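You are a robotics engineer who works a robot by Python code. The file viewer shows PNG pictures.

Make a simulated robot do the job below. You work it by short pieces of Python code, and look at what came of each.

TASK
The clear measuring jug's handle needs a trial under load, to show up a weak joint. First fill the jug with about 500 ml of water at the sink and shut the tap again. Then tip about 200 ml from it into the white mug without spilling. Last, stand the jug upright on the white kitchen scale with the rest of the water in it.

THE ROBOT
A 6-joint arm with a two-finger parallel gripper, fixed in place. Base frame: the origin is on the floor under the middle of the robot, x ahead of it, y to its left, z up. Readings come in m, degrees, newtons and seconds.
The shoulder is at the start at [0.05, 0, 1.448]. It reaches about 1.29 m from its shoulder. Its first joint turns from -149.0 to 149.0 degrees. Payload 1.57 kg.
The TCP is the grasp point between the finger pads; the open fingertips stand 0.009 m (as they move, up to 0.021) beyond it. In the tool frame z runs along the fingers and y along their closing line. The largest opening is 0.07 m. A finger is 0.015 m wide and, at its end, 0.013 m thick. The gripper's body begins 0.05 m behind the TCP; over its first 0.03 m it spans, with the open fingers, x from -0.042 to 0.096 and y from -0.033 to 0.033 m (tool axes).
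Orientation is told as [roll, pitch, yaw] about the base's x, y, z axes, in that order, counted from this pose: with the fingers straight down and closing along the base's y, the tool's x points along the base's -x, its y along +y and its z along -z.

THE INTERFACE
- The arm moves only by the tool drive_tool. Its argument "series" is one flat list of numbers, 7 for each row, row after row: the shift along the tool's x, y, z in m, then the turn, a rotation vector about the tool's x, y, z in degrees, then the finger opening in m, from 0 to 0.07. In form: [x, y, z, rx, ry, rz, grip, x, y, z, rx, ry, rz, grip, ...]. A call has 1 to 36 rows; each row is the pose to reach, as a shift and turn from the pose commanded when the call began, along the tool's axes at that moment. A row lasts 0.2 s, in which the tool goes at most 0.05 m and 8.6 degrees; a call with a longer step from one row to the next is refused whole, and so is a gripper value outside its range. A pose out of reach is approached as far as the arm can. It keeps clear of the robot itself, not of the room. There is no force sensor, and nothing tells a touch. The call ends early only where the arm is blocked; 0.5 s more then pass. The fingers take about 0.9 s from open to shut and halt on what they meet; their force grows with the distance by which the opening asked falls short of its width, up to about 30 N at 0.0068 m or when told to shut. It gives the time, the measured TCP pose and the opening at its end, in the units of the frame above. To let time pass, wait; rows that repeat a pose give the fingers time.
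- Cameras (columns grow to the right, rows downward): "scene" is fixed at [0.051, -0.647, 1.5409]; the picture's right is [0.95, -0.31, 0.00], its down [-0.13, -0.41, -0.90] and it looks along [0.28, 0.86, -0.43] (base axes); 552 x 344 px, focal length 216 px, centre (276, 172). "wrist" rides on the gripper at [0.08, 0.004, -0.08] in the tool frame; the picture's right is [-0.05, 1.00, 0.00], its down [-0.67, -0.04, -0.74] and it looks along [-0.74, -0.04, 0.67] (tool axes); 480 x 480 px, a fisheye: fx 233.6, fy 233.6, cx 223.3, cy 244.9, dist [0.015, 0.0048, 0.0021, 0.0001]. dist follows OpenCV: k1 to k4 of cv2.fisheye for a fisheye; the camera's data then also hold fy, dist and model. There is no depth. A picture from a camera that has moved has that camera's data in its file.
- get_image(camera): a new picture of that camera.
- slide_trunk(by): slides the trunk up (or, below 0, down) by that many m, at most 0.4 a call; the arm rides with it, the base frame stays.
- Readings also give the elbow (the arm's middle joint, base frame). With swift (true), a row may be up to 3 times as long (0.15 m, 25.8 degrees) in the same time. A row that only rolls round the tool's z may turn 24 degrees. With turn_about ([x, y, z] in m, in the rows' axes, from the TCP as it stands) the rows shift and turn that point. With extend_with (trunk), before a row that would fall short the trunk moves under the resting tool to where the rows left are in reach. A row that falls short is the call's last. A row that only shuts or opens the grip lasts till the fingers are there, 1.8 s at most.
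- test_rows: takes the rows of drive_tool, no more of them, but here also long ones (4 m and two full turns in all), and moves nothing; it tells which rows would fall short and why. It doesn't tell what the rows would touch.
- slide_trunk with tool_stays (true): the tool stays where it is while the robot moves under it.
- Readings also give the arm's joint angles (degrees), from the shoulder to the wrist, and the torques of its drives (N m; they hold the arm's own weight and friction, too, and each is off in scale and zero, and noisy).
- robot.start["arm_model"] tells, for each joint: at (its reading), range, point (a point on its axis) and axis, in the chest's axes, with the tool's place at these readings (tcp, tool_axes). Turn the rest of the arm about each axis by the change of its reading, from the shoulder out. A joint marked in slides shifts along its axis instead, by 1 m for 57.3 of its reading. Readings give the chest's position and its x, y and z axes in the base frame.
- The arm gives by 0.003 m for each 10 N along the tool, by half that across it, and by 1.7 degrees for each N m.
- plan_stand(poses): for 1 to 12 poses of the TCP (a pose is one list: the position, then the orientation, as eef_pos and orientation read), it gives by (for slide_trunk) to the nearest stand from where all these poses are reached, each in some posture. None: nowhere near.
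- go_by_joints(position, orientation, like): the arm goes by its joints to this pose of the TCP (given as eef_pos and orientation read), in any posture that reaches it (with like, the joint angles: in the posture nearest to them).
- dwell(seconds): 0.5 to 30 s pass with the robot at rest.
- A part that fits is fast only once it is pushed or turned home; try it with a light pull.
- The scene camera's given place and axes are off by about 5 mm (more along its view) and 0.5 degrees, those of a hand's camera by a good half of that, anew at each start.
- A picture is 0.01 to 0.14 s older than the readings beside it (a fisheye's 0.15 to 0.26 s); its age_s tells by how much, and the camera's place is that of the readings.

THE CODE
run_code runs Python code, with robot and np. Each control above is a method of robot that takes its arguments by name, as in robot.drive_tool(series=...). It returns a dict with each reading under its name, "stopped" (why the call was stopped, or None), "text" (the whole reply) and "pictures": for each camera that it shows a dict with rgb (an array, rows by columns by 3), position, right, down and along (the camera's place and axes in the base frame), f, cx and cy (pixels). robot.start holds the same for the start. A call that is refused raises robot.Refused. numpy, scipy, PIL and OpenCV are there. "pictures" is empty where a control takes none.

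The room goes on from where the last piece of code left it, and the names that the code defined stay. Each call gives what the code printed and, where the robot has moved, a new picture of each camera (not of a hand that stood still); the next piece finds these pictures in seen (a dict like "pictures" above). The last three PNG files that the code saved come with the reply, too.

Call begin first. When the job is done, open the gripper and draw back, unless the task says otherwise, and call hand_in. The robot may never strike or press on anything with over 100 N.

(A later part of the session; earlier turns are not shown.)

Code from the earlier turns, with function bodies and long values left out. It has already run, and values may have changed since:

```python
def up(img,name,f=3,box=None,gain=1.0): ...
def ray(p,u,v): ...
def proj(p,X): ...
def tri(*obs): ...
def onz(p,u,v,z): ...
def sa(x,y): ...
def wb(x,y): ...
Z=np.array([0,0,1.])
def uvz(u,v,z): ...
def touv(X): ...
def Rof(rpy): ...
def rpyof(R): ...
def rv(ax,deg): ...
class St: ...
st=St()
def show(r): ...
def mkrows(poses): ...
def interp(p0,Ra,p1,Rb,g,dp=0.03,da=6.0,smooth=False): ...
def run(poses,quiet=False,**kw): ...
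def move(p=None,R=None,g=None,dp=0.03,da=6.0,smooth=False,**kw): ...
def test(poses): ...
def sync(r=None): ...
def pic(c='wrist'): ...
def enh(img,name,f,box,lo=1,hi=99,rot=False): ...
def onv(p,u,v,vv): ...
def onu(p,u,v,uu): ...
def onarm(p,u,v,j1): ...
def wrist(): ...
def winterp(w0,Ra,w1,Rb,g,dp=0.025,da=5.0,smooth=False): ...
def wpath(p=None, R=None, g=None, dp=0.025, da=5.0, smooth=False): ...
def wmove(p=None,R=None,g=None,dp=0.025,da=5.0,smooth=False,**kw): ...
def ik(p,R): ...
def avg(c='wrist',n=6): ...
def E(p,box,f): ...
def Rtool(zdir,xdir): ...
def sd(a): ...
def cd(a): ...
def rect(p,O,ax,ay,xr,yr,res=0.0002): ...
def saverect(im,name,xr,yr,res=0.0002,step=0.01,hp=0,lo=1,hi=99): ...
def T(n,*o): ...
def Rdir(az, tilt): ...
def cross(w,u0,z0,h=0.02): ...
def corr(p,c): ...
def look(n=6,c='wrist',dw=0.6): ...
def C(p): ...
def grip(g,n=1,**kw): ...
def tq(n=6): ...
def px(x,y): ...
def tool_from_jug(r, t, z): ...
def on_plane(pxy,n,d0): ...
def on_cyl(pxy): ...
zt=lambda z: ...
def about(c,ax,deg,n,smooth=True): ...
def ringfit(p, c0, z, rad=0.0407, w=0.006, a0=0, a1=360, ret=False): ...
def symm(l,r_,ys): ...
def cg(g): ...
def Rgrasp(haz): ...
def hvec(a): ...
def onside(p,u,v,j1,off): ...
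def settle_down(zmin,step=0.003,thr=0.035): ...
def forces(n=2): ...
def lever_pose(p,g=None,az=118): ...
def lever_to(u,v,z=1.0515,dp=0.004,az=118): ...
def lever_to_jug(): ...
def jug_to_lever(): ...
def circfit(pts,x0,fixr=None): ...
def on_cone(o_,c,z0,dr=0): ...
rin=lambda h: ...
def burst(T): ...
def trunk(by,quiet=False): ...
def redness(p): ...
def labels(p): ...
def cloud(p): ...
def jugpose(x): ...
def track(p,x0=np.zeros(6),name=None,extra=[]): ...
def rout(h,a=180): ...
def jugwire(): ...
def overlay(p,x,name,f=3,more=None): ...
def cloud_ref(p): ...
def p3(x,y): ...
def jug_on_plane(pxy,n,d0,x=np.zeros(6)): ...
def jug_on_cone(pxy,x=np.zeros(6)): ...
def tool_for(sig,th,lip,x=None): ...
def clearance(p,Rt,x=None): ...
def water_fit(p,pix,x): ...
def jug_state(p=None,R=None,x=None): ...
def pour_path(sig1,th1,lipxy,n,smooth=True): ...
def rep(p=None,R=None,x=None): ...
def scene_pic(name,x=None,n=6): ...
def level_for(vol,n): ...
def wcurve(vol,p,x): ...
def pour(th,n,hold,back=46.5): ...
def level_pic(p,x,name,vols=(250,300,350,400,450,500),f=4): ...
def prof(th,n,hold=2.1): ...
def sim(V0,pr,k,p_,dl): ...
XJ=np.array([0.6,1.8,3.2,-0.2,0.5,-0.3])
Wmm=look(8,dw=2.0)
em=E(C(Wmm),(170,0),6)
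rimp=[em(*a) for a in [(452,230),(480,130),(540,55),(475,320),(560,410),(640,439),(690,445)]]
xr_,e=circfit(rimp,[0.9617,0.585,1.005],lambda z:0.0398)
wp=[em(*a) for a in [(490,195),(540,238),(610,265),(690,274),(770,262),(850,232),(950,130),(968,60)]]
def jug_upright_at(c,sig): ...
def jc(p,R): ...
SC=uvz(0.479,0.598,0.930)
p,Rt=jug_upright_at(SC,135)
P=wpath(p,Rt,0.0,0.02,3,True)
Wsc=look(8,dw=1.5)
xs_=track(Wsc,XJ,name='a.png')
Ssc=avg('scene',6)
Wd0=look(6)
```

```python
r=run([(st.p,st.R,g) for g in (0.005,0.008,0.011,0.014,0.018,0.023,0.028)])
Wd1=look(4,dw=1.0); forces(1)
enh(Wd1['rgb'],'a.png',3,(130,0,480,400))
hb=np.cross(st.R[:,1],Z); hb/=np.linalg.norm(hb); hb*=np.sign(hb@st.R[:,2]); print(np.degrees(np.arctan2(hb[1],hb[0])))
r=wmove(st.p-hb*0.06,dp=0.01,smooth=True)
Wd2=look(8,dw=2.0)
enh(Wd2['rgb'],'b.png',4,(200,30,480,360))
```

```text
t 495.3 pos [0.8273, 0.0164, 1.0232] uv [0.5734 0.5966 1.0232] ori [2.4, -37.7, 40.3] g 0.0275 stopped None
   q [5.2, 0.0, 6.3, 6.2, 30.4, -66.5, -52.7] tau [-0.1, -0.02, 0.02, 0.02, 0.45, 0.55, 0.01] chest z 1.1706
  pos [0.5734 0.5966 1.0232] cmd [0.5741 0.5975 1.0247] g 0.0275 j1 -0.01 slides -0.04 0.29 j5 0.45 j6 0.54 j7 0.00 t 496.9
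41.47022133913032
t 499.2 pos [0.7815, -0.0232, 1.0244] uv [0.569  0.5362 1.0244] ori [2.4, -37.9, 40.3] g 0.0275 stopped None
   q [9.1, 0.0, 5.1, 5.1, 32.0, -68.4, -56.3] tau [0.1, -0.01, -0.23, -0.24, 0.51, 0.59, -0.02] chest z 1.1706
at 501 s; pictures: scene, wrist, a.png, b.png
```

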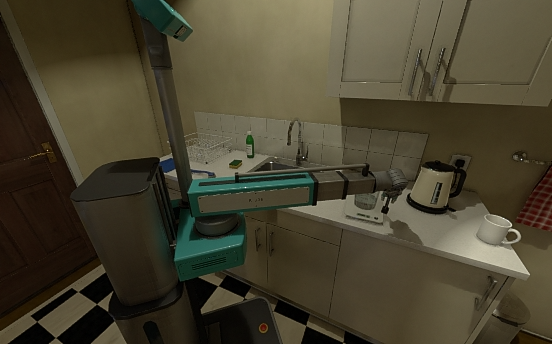

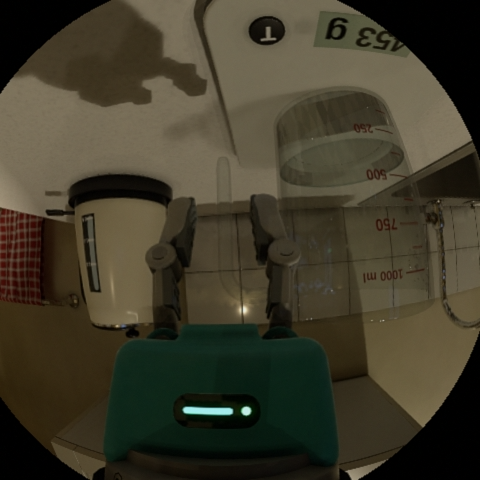

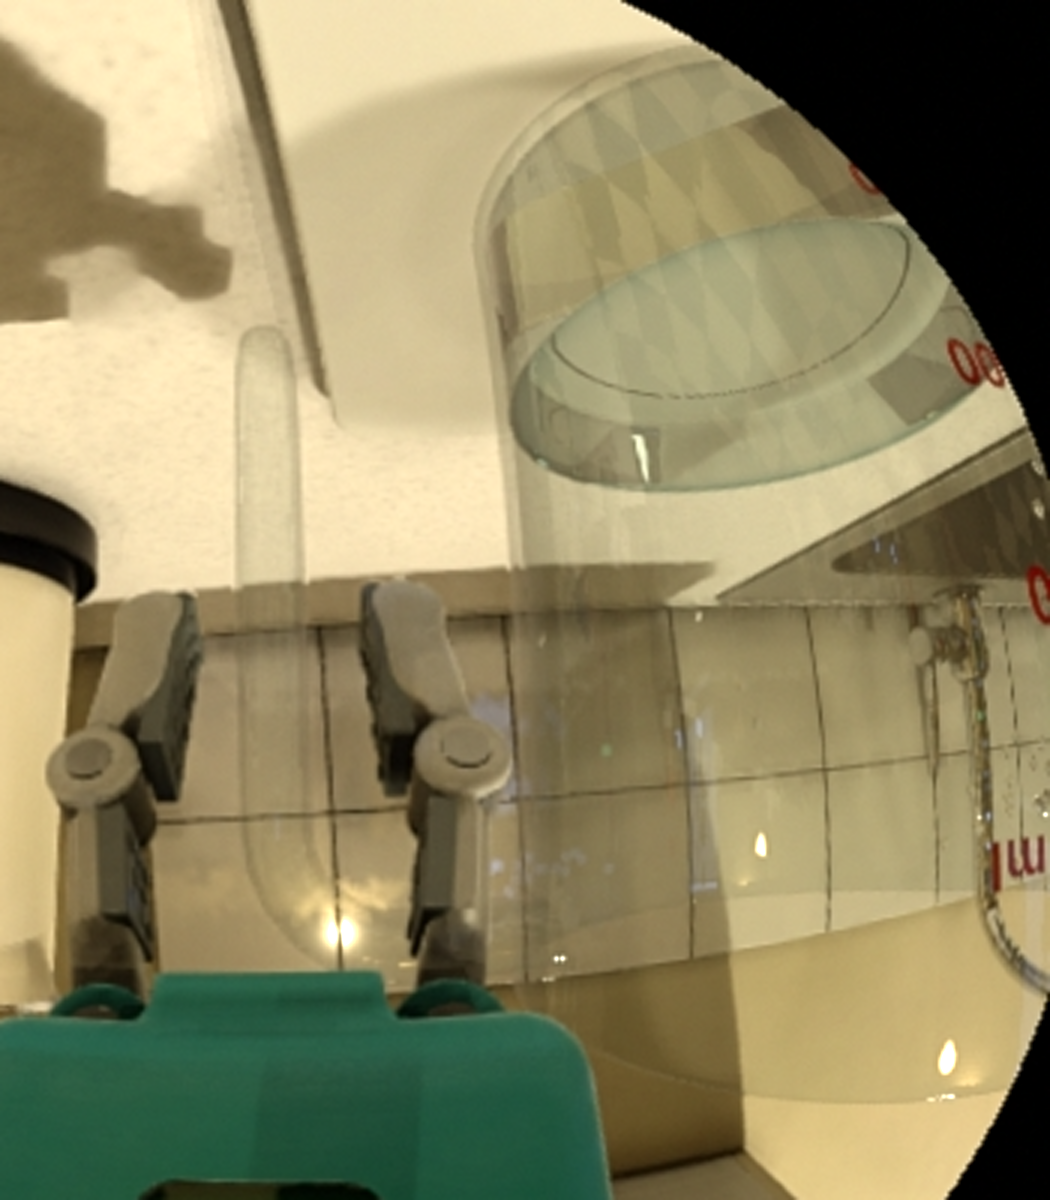

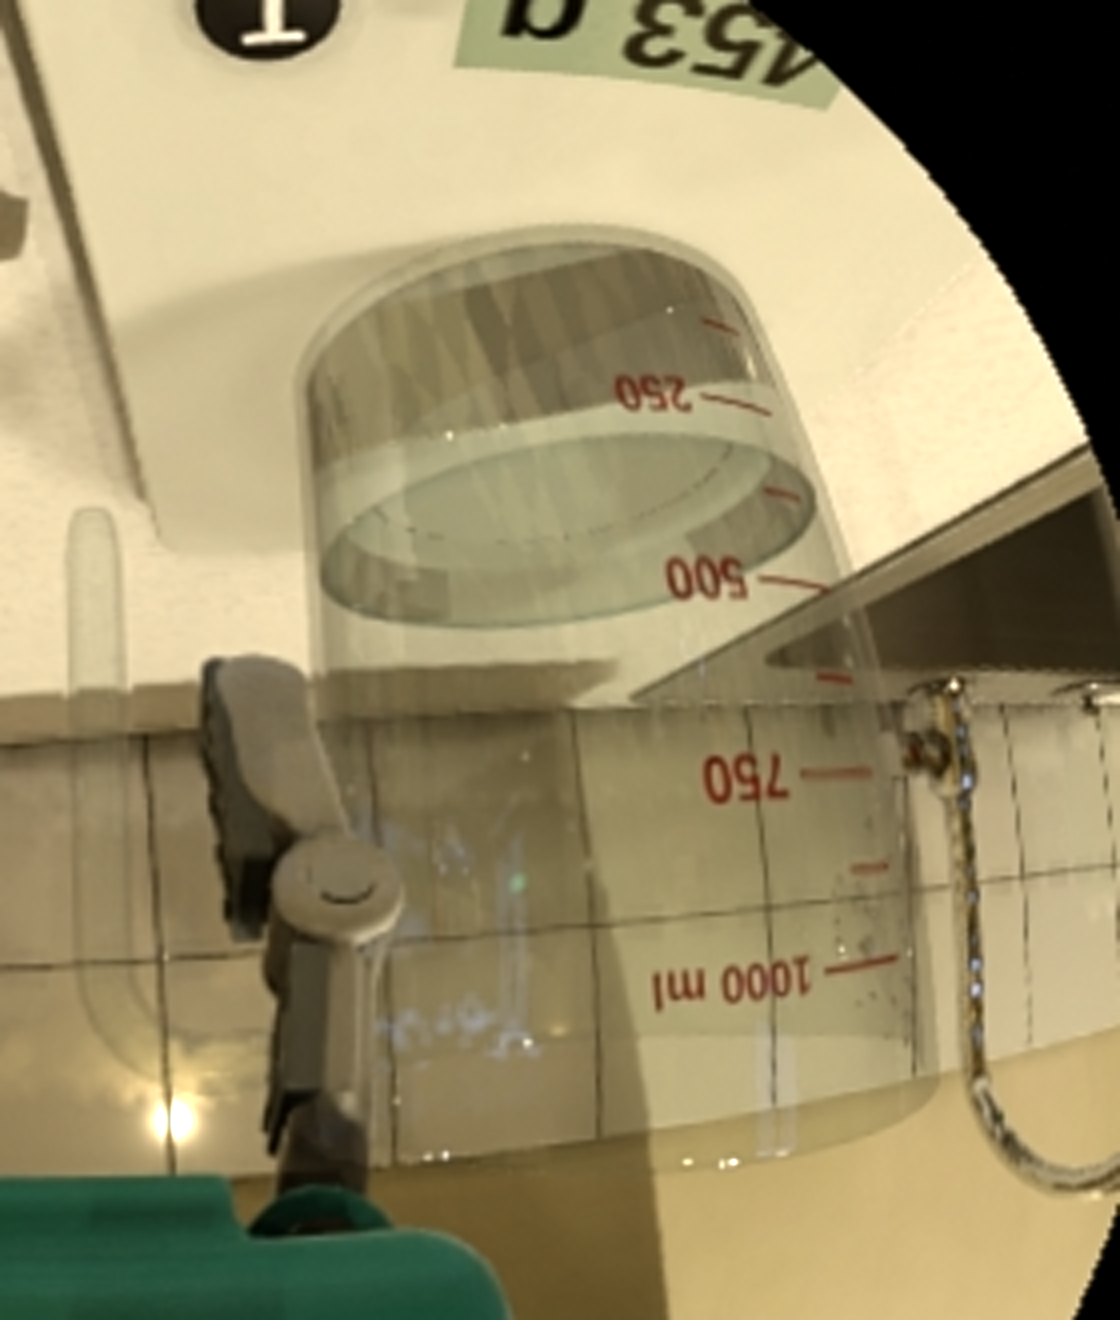

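```python
r=trunk(1.32-wrist()[2])
r=wmove(uvz(0.72,0.47,0),Rdir(30,0),0.07,dp=0.03,smooth=True,quiet=True)
r=wmove(uvz(0.97,0.53,0),Rdir(45,0),dp=0.03,smooth=True)
F1=look(8)
enh(F1['rgb'],'a.png',4,(90,0,370,280),0,100)
r=wmove(uvz(0.935,0.615,0),Rdir(80,-3),dp=0.02,smooth=True)
F2=look(8)
enh(F2['rgb'],'b.png',4,(90,0,370,280),0,100)
```

```text
t 503.4 pos [0.7808, -0.0235, 1.1711] uv [0.5687 0.5355 1.1711] ori [2.4, -37.7, 40.2] g 0.0275 stopped None
   q [9.0, 0.0, 5.1, 5.1, 31.8, -68.4, -56.3] tau [0.16, 0.01, -0.45, -0.33, 0.51, 0.59, -0.01] chest z 1.3184
t 509.6 pos [1.0588, -0.3107, 1.1324] uv [0.9684 0.529  1.1324] ori [0.0, -0.1, 44.8] g 0.07 stopped None
   q [17.2, 0.0, 16.5, 16.5, 0.1, -89.9, -61.9] tau [0.09, -0.01, -0.1, -0.15, -0.03, 0.1, 0.02] chest z 1.3186
t 513.2 pos [1.0949, -0.2276, 1.1314] uv [0.9351 0.6133 1.1314] ori [-0.2, 2.8, 79.9] g 0.07 stopped None
   q [11.8, 0.0, 16.9, 16.8, -2.8, -89.8, -91.7] tau [0.27, 0.02, -0.13, -0.08, -0.06, 0.0, 0.04] chest z 1.3183
at 514 s; pictures: scene, wrist, a.png, b.png
```

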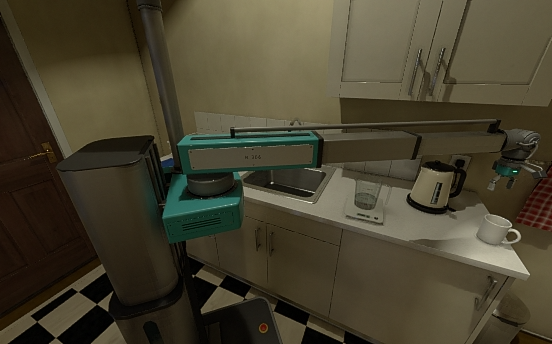

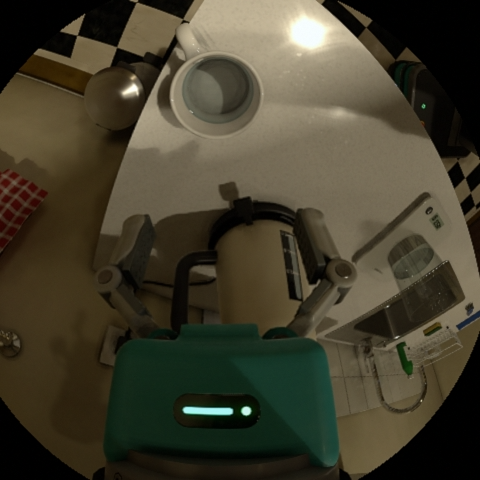

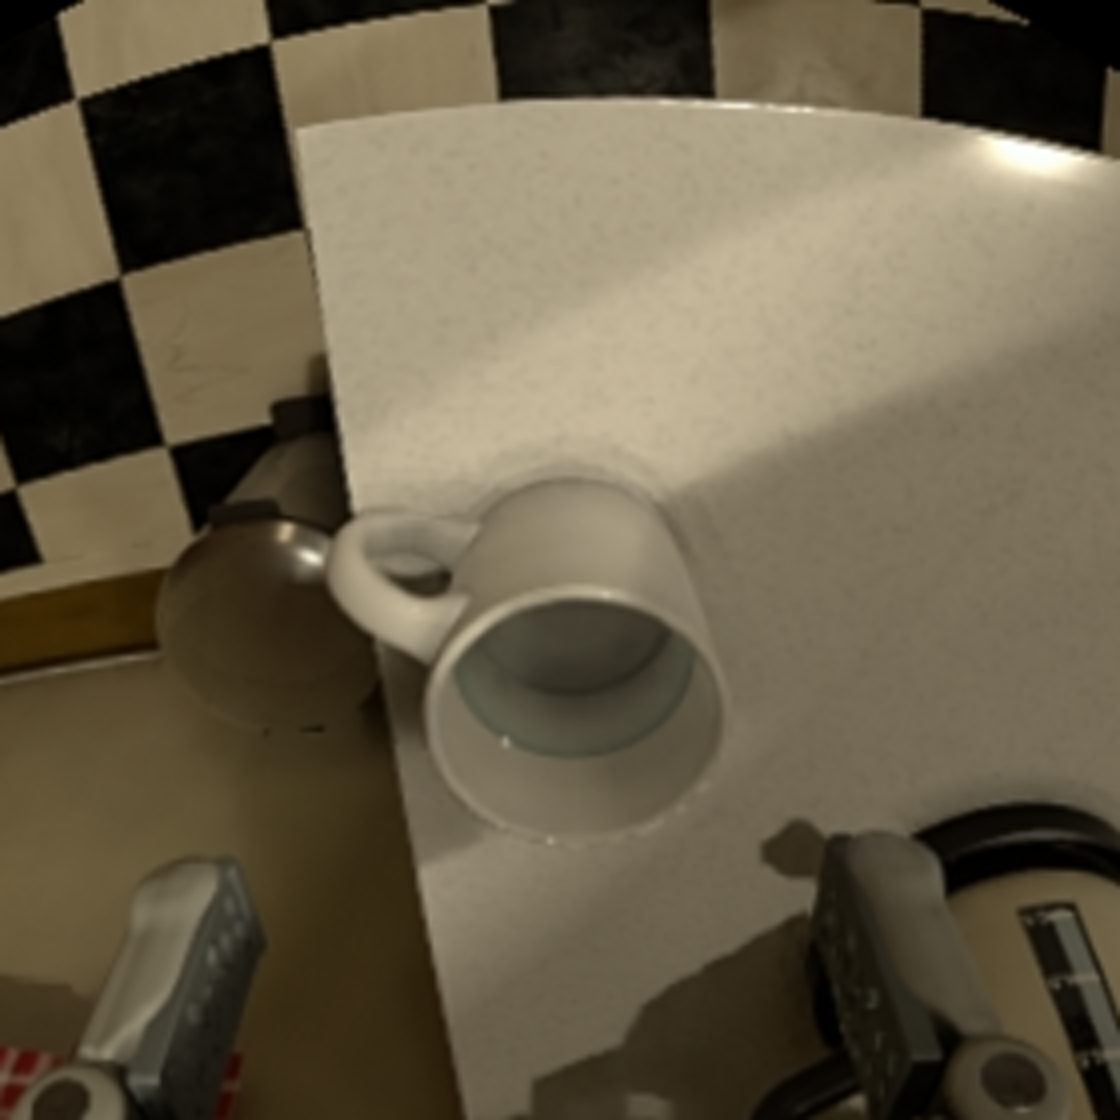

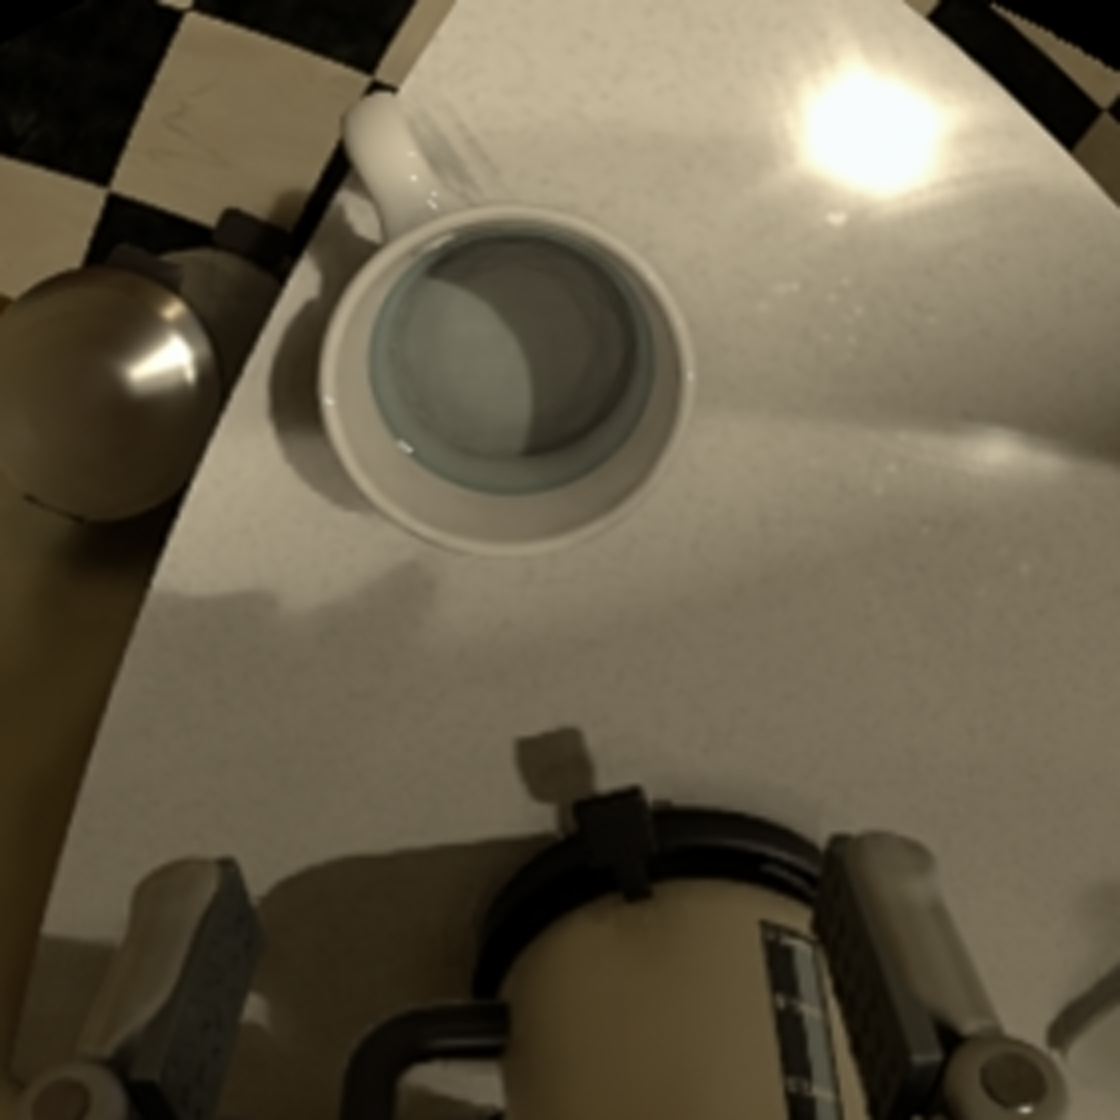

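```python
f1=E(C(F1),(90,0),4);f2=E(C(F2),(90,0),4)
print('rim',circfit([f1(*a) for a in [(425,710),(470,617),(575,585),(680,615),(731,710),(685,803),(575,845),(470,807)]]+[f2(*a) for a in [(319,375),(372,254),(510,202),(640,250),(696,372),(640,503),(508,558),(372,505)]],[0.9617,0.585,1.005,0.04]))
x,e=circfit([f1(*a) for a in [(456,670),(490,728),(573,758),(655,732),(695,668)]]+[f2(*a) for a in [(368,360),(405,268),(513,229),(615,266),(656,360),(615,453),(512,494),(408,455)]],[0.9617,0.585,0.96,0.036]); print(x,e,np.pi*x[3]**2*(x[2]-0.915)*1e6)
r=wmove(uvz(0.80,0.46,0),Rdir(50,0),dp=0.03,smooth=True,quiet=True)
r=trunk(0.08)
r=wmove(uvz(0.33,0.47,0),Rdir(50,10),dp=0.035,smooth=True)
F3=look(6,dw=3.0)
enh(F3['rgb'],'a.png',2.5,(0,0,480,480))
Sf=avg('scene',6); enh(Sf['rgb'],'b.png',4,(220,100,552,300))
```

```text
rim (array([0.9616, 0.5846, 1.0037, 0.0402]), np.float64(1.0124293357018814))
[0.9613 0.585  0.9671 0.0354] 0.7366378455744496 205.53639147762692
t 517.8 pos [0.8897, -0.2412, 1.2124] uv [0.7997 0.4586 1.2124] ori [-0.1, 0.0, 50.2] g 0.07 stopped None
   q [16.0, 0.0, 11.3, 11.3, 0.0, -89.9, -66.1] tau [-0.05, 0.01, 0.24, -0.05, -0.02, -0.02, 0.01] chest z 1.3976
t 522.3 pos [0.5646, 0.0984, 1.2153] uv [0.3297 0.4688 1.2153] ori [0.3, -10.2, 49.9] g 0.07 stopped None
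   q [-8.4, 0.0, 0.6, 0.5, 6.9, -82.5, -41.9] tau [0.31, -0.02, -0.03, -0.09, 0.15, 0.3, -0.04] chest z 1.3981
at 525 s; pictures: scene, wrist, a.png, b.png
```

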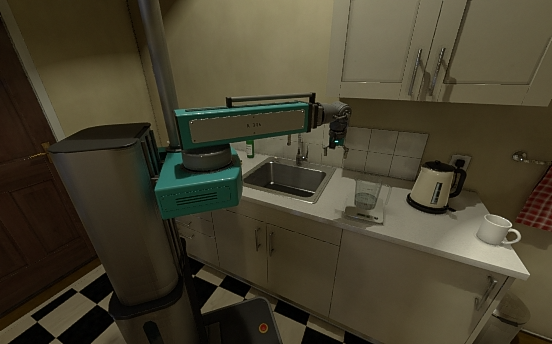

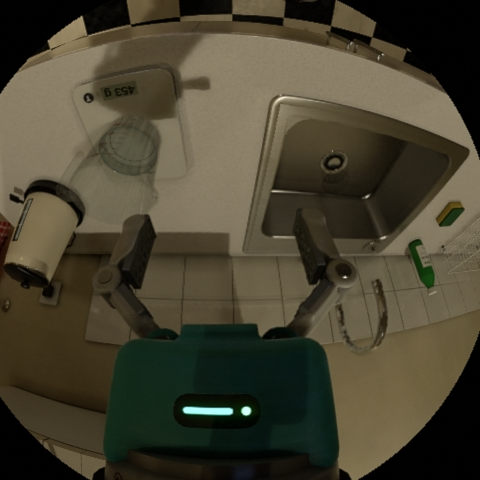

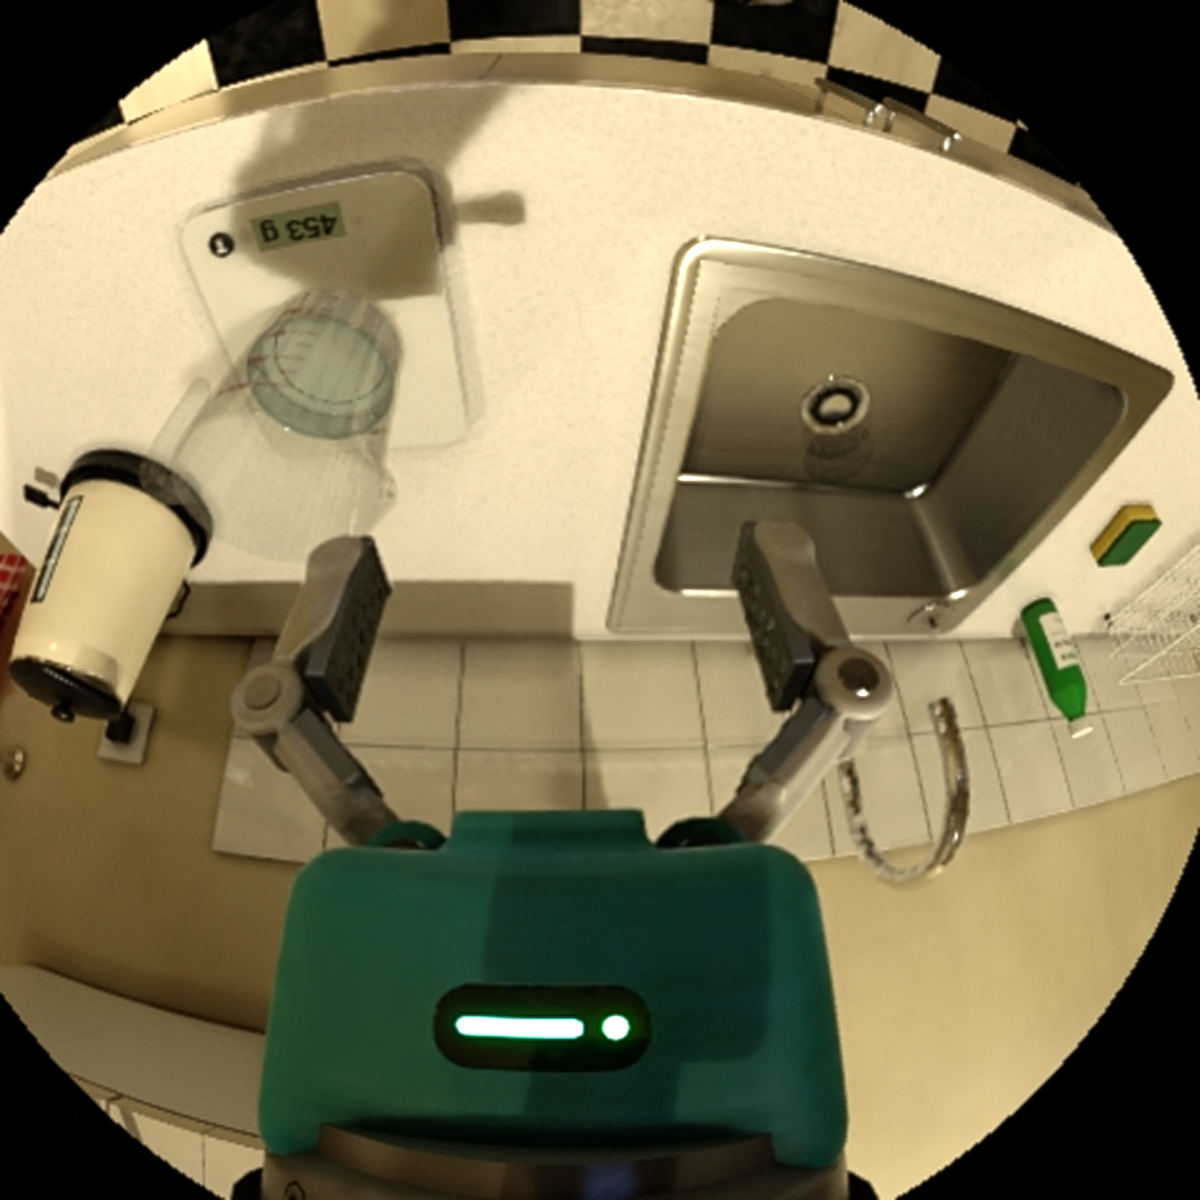

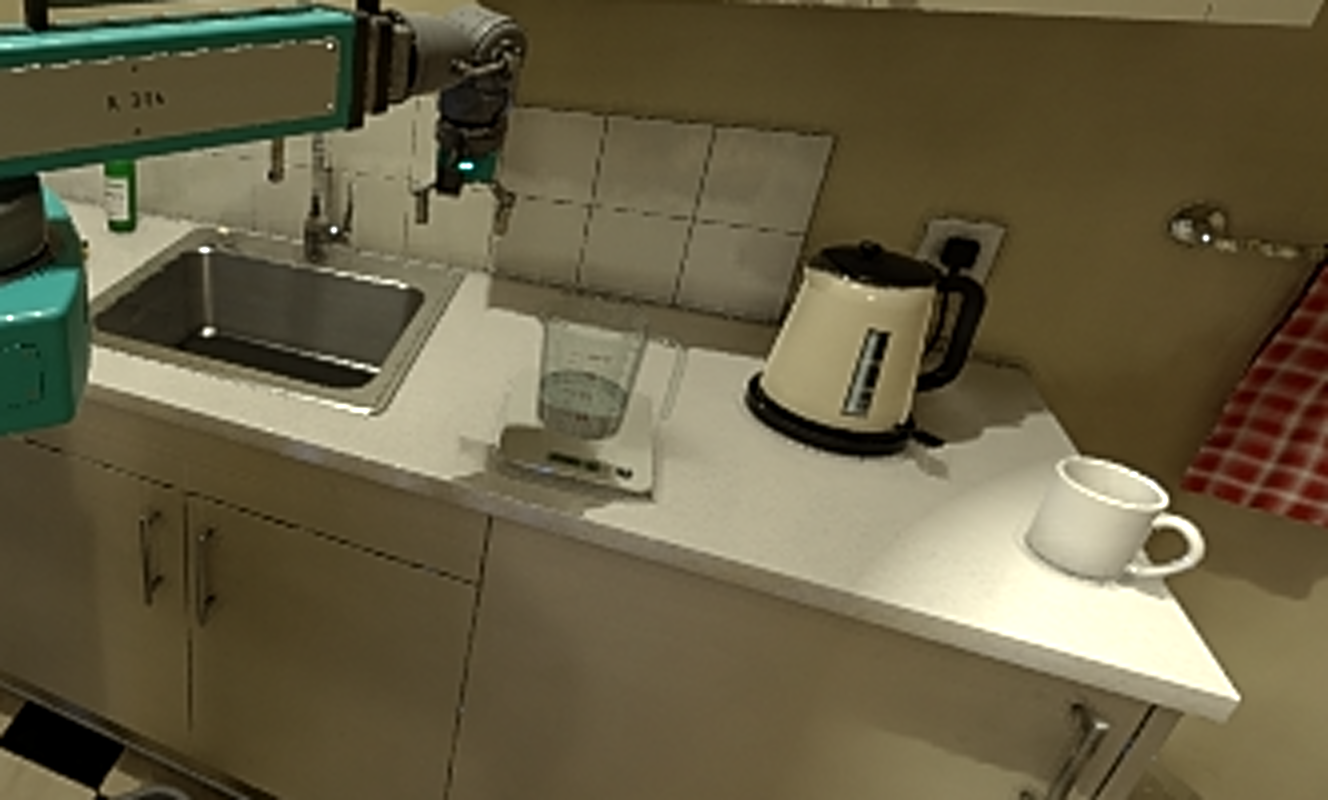

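Request:
hand_in()

```text
Handed in.
```

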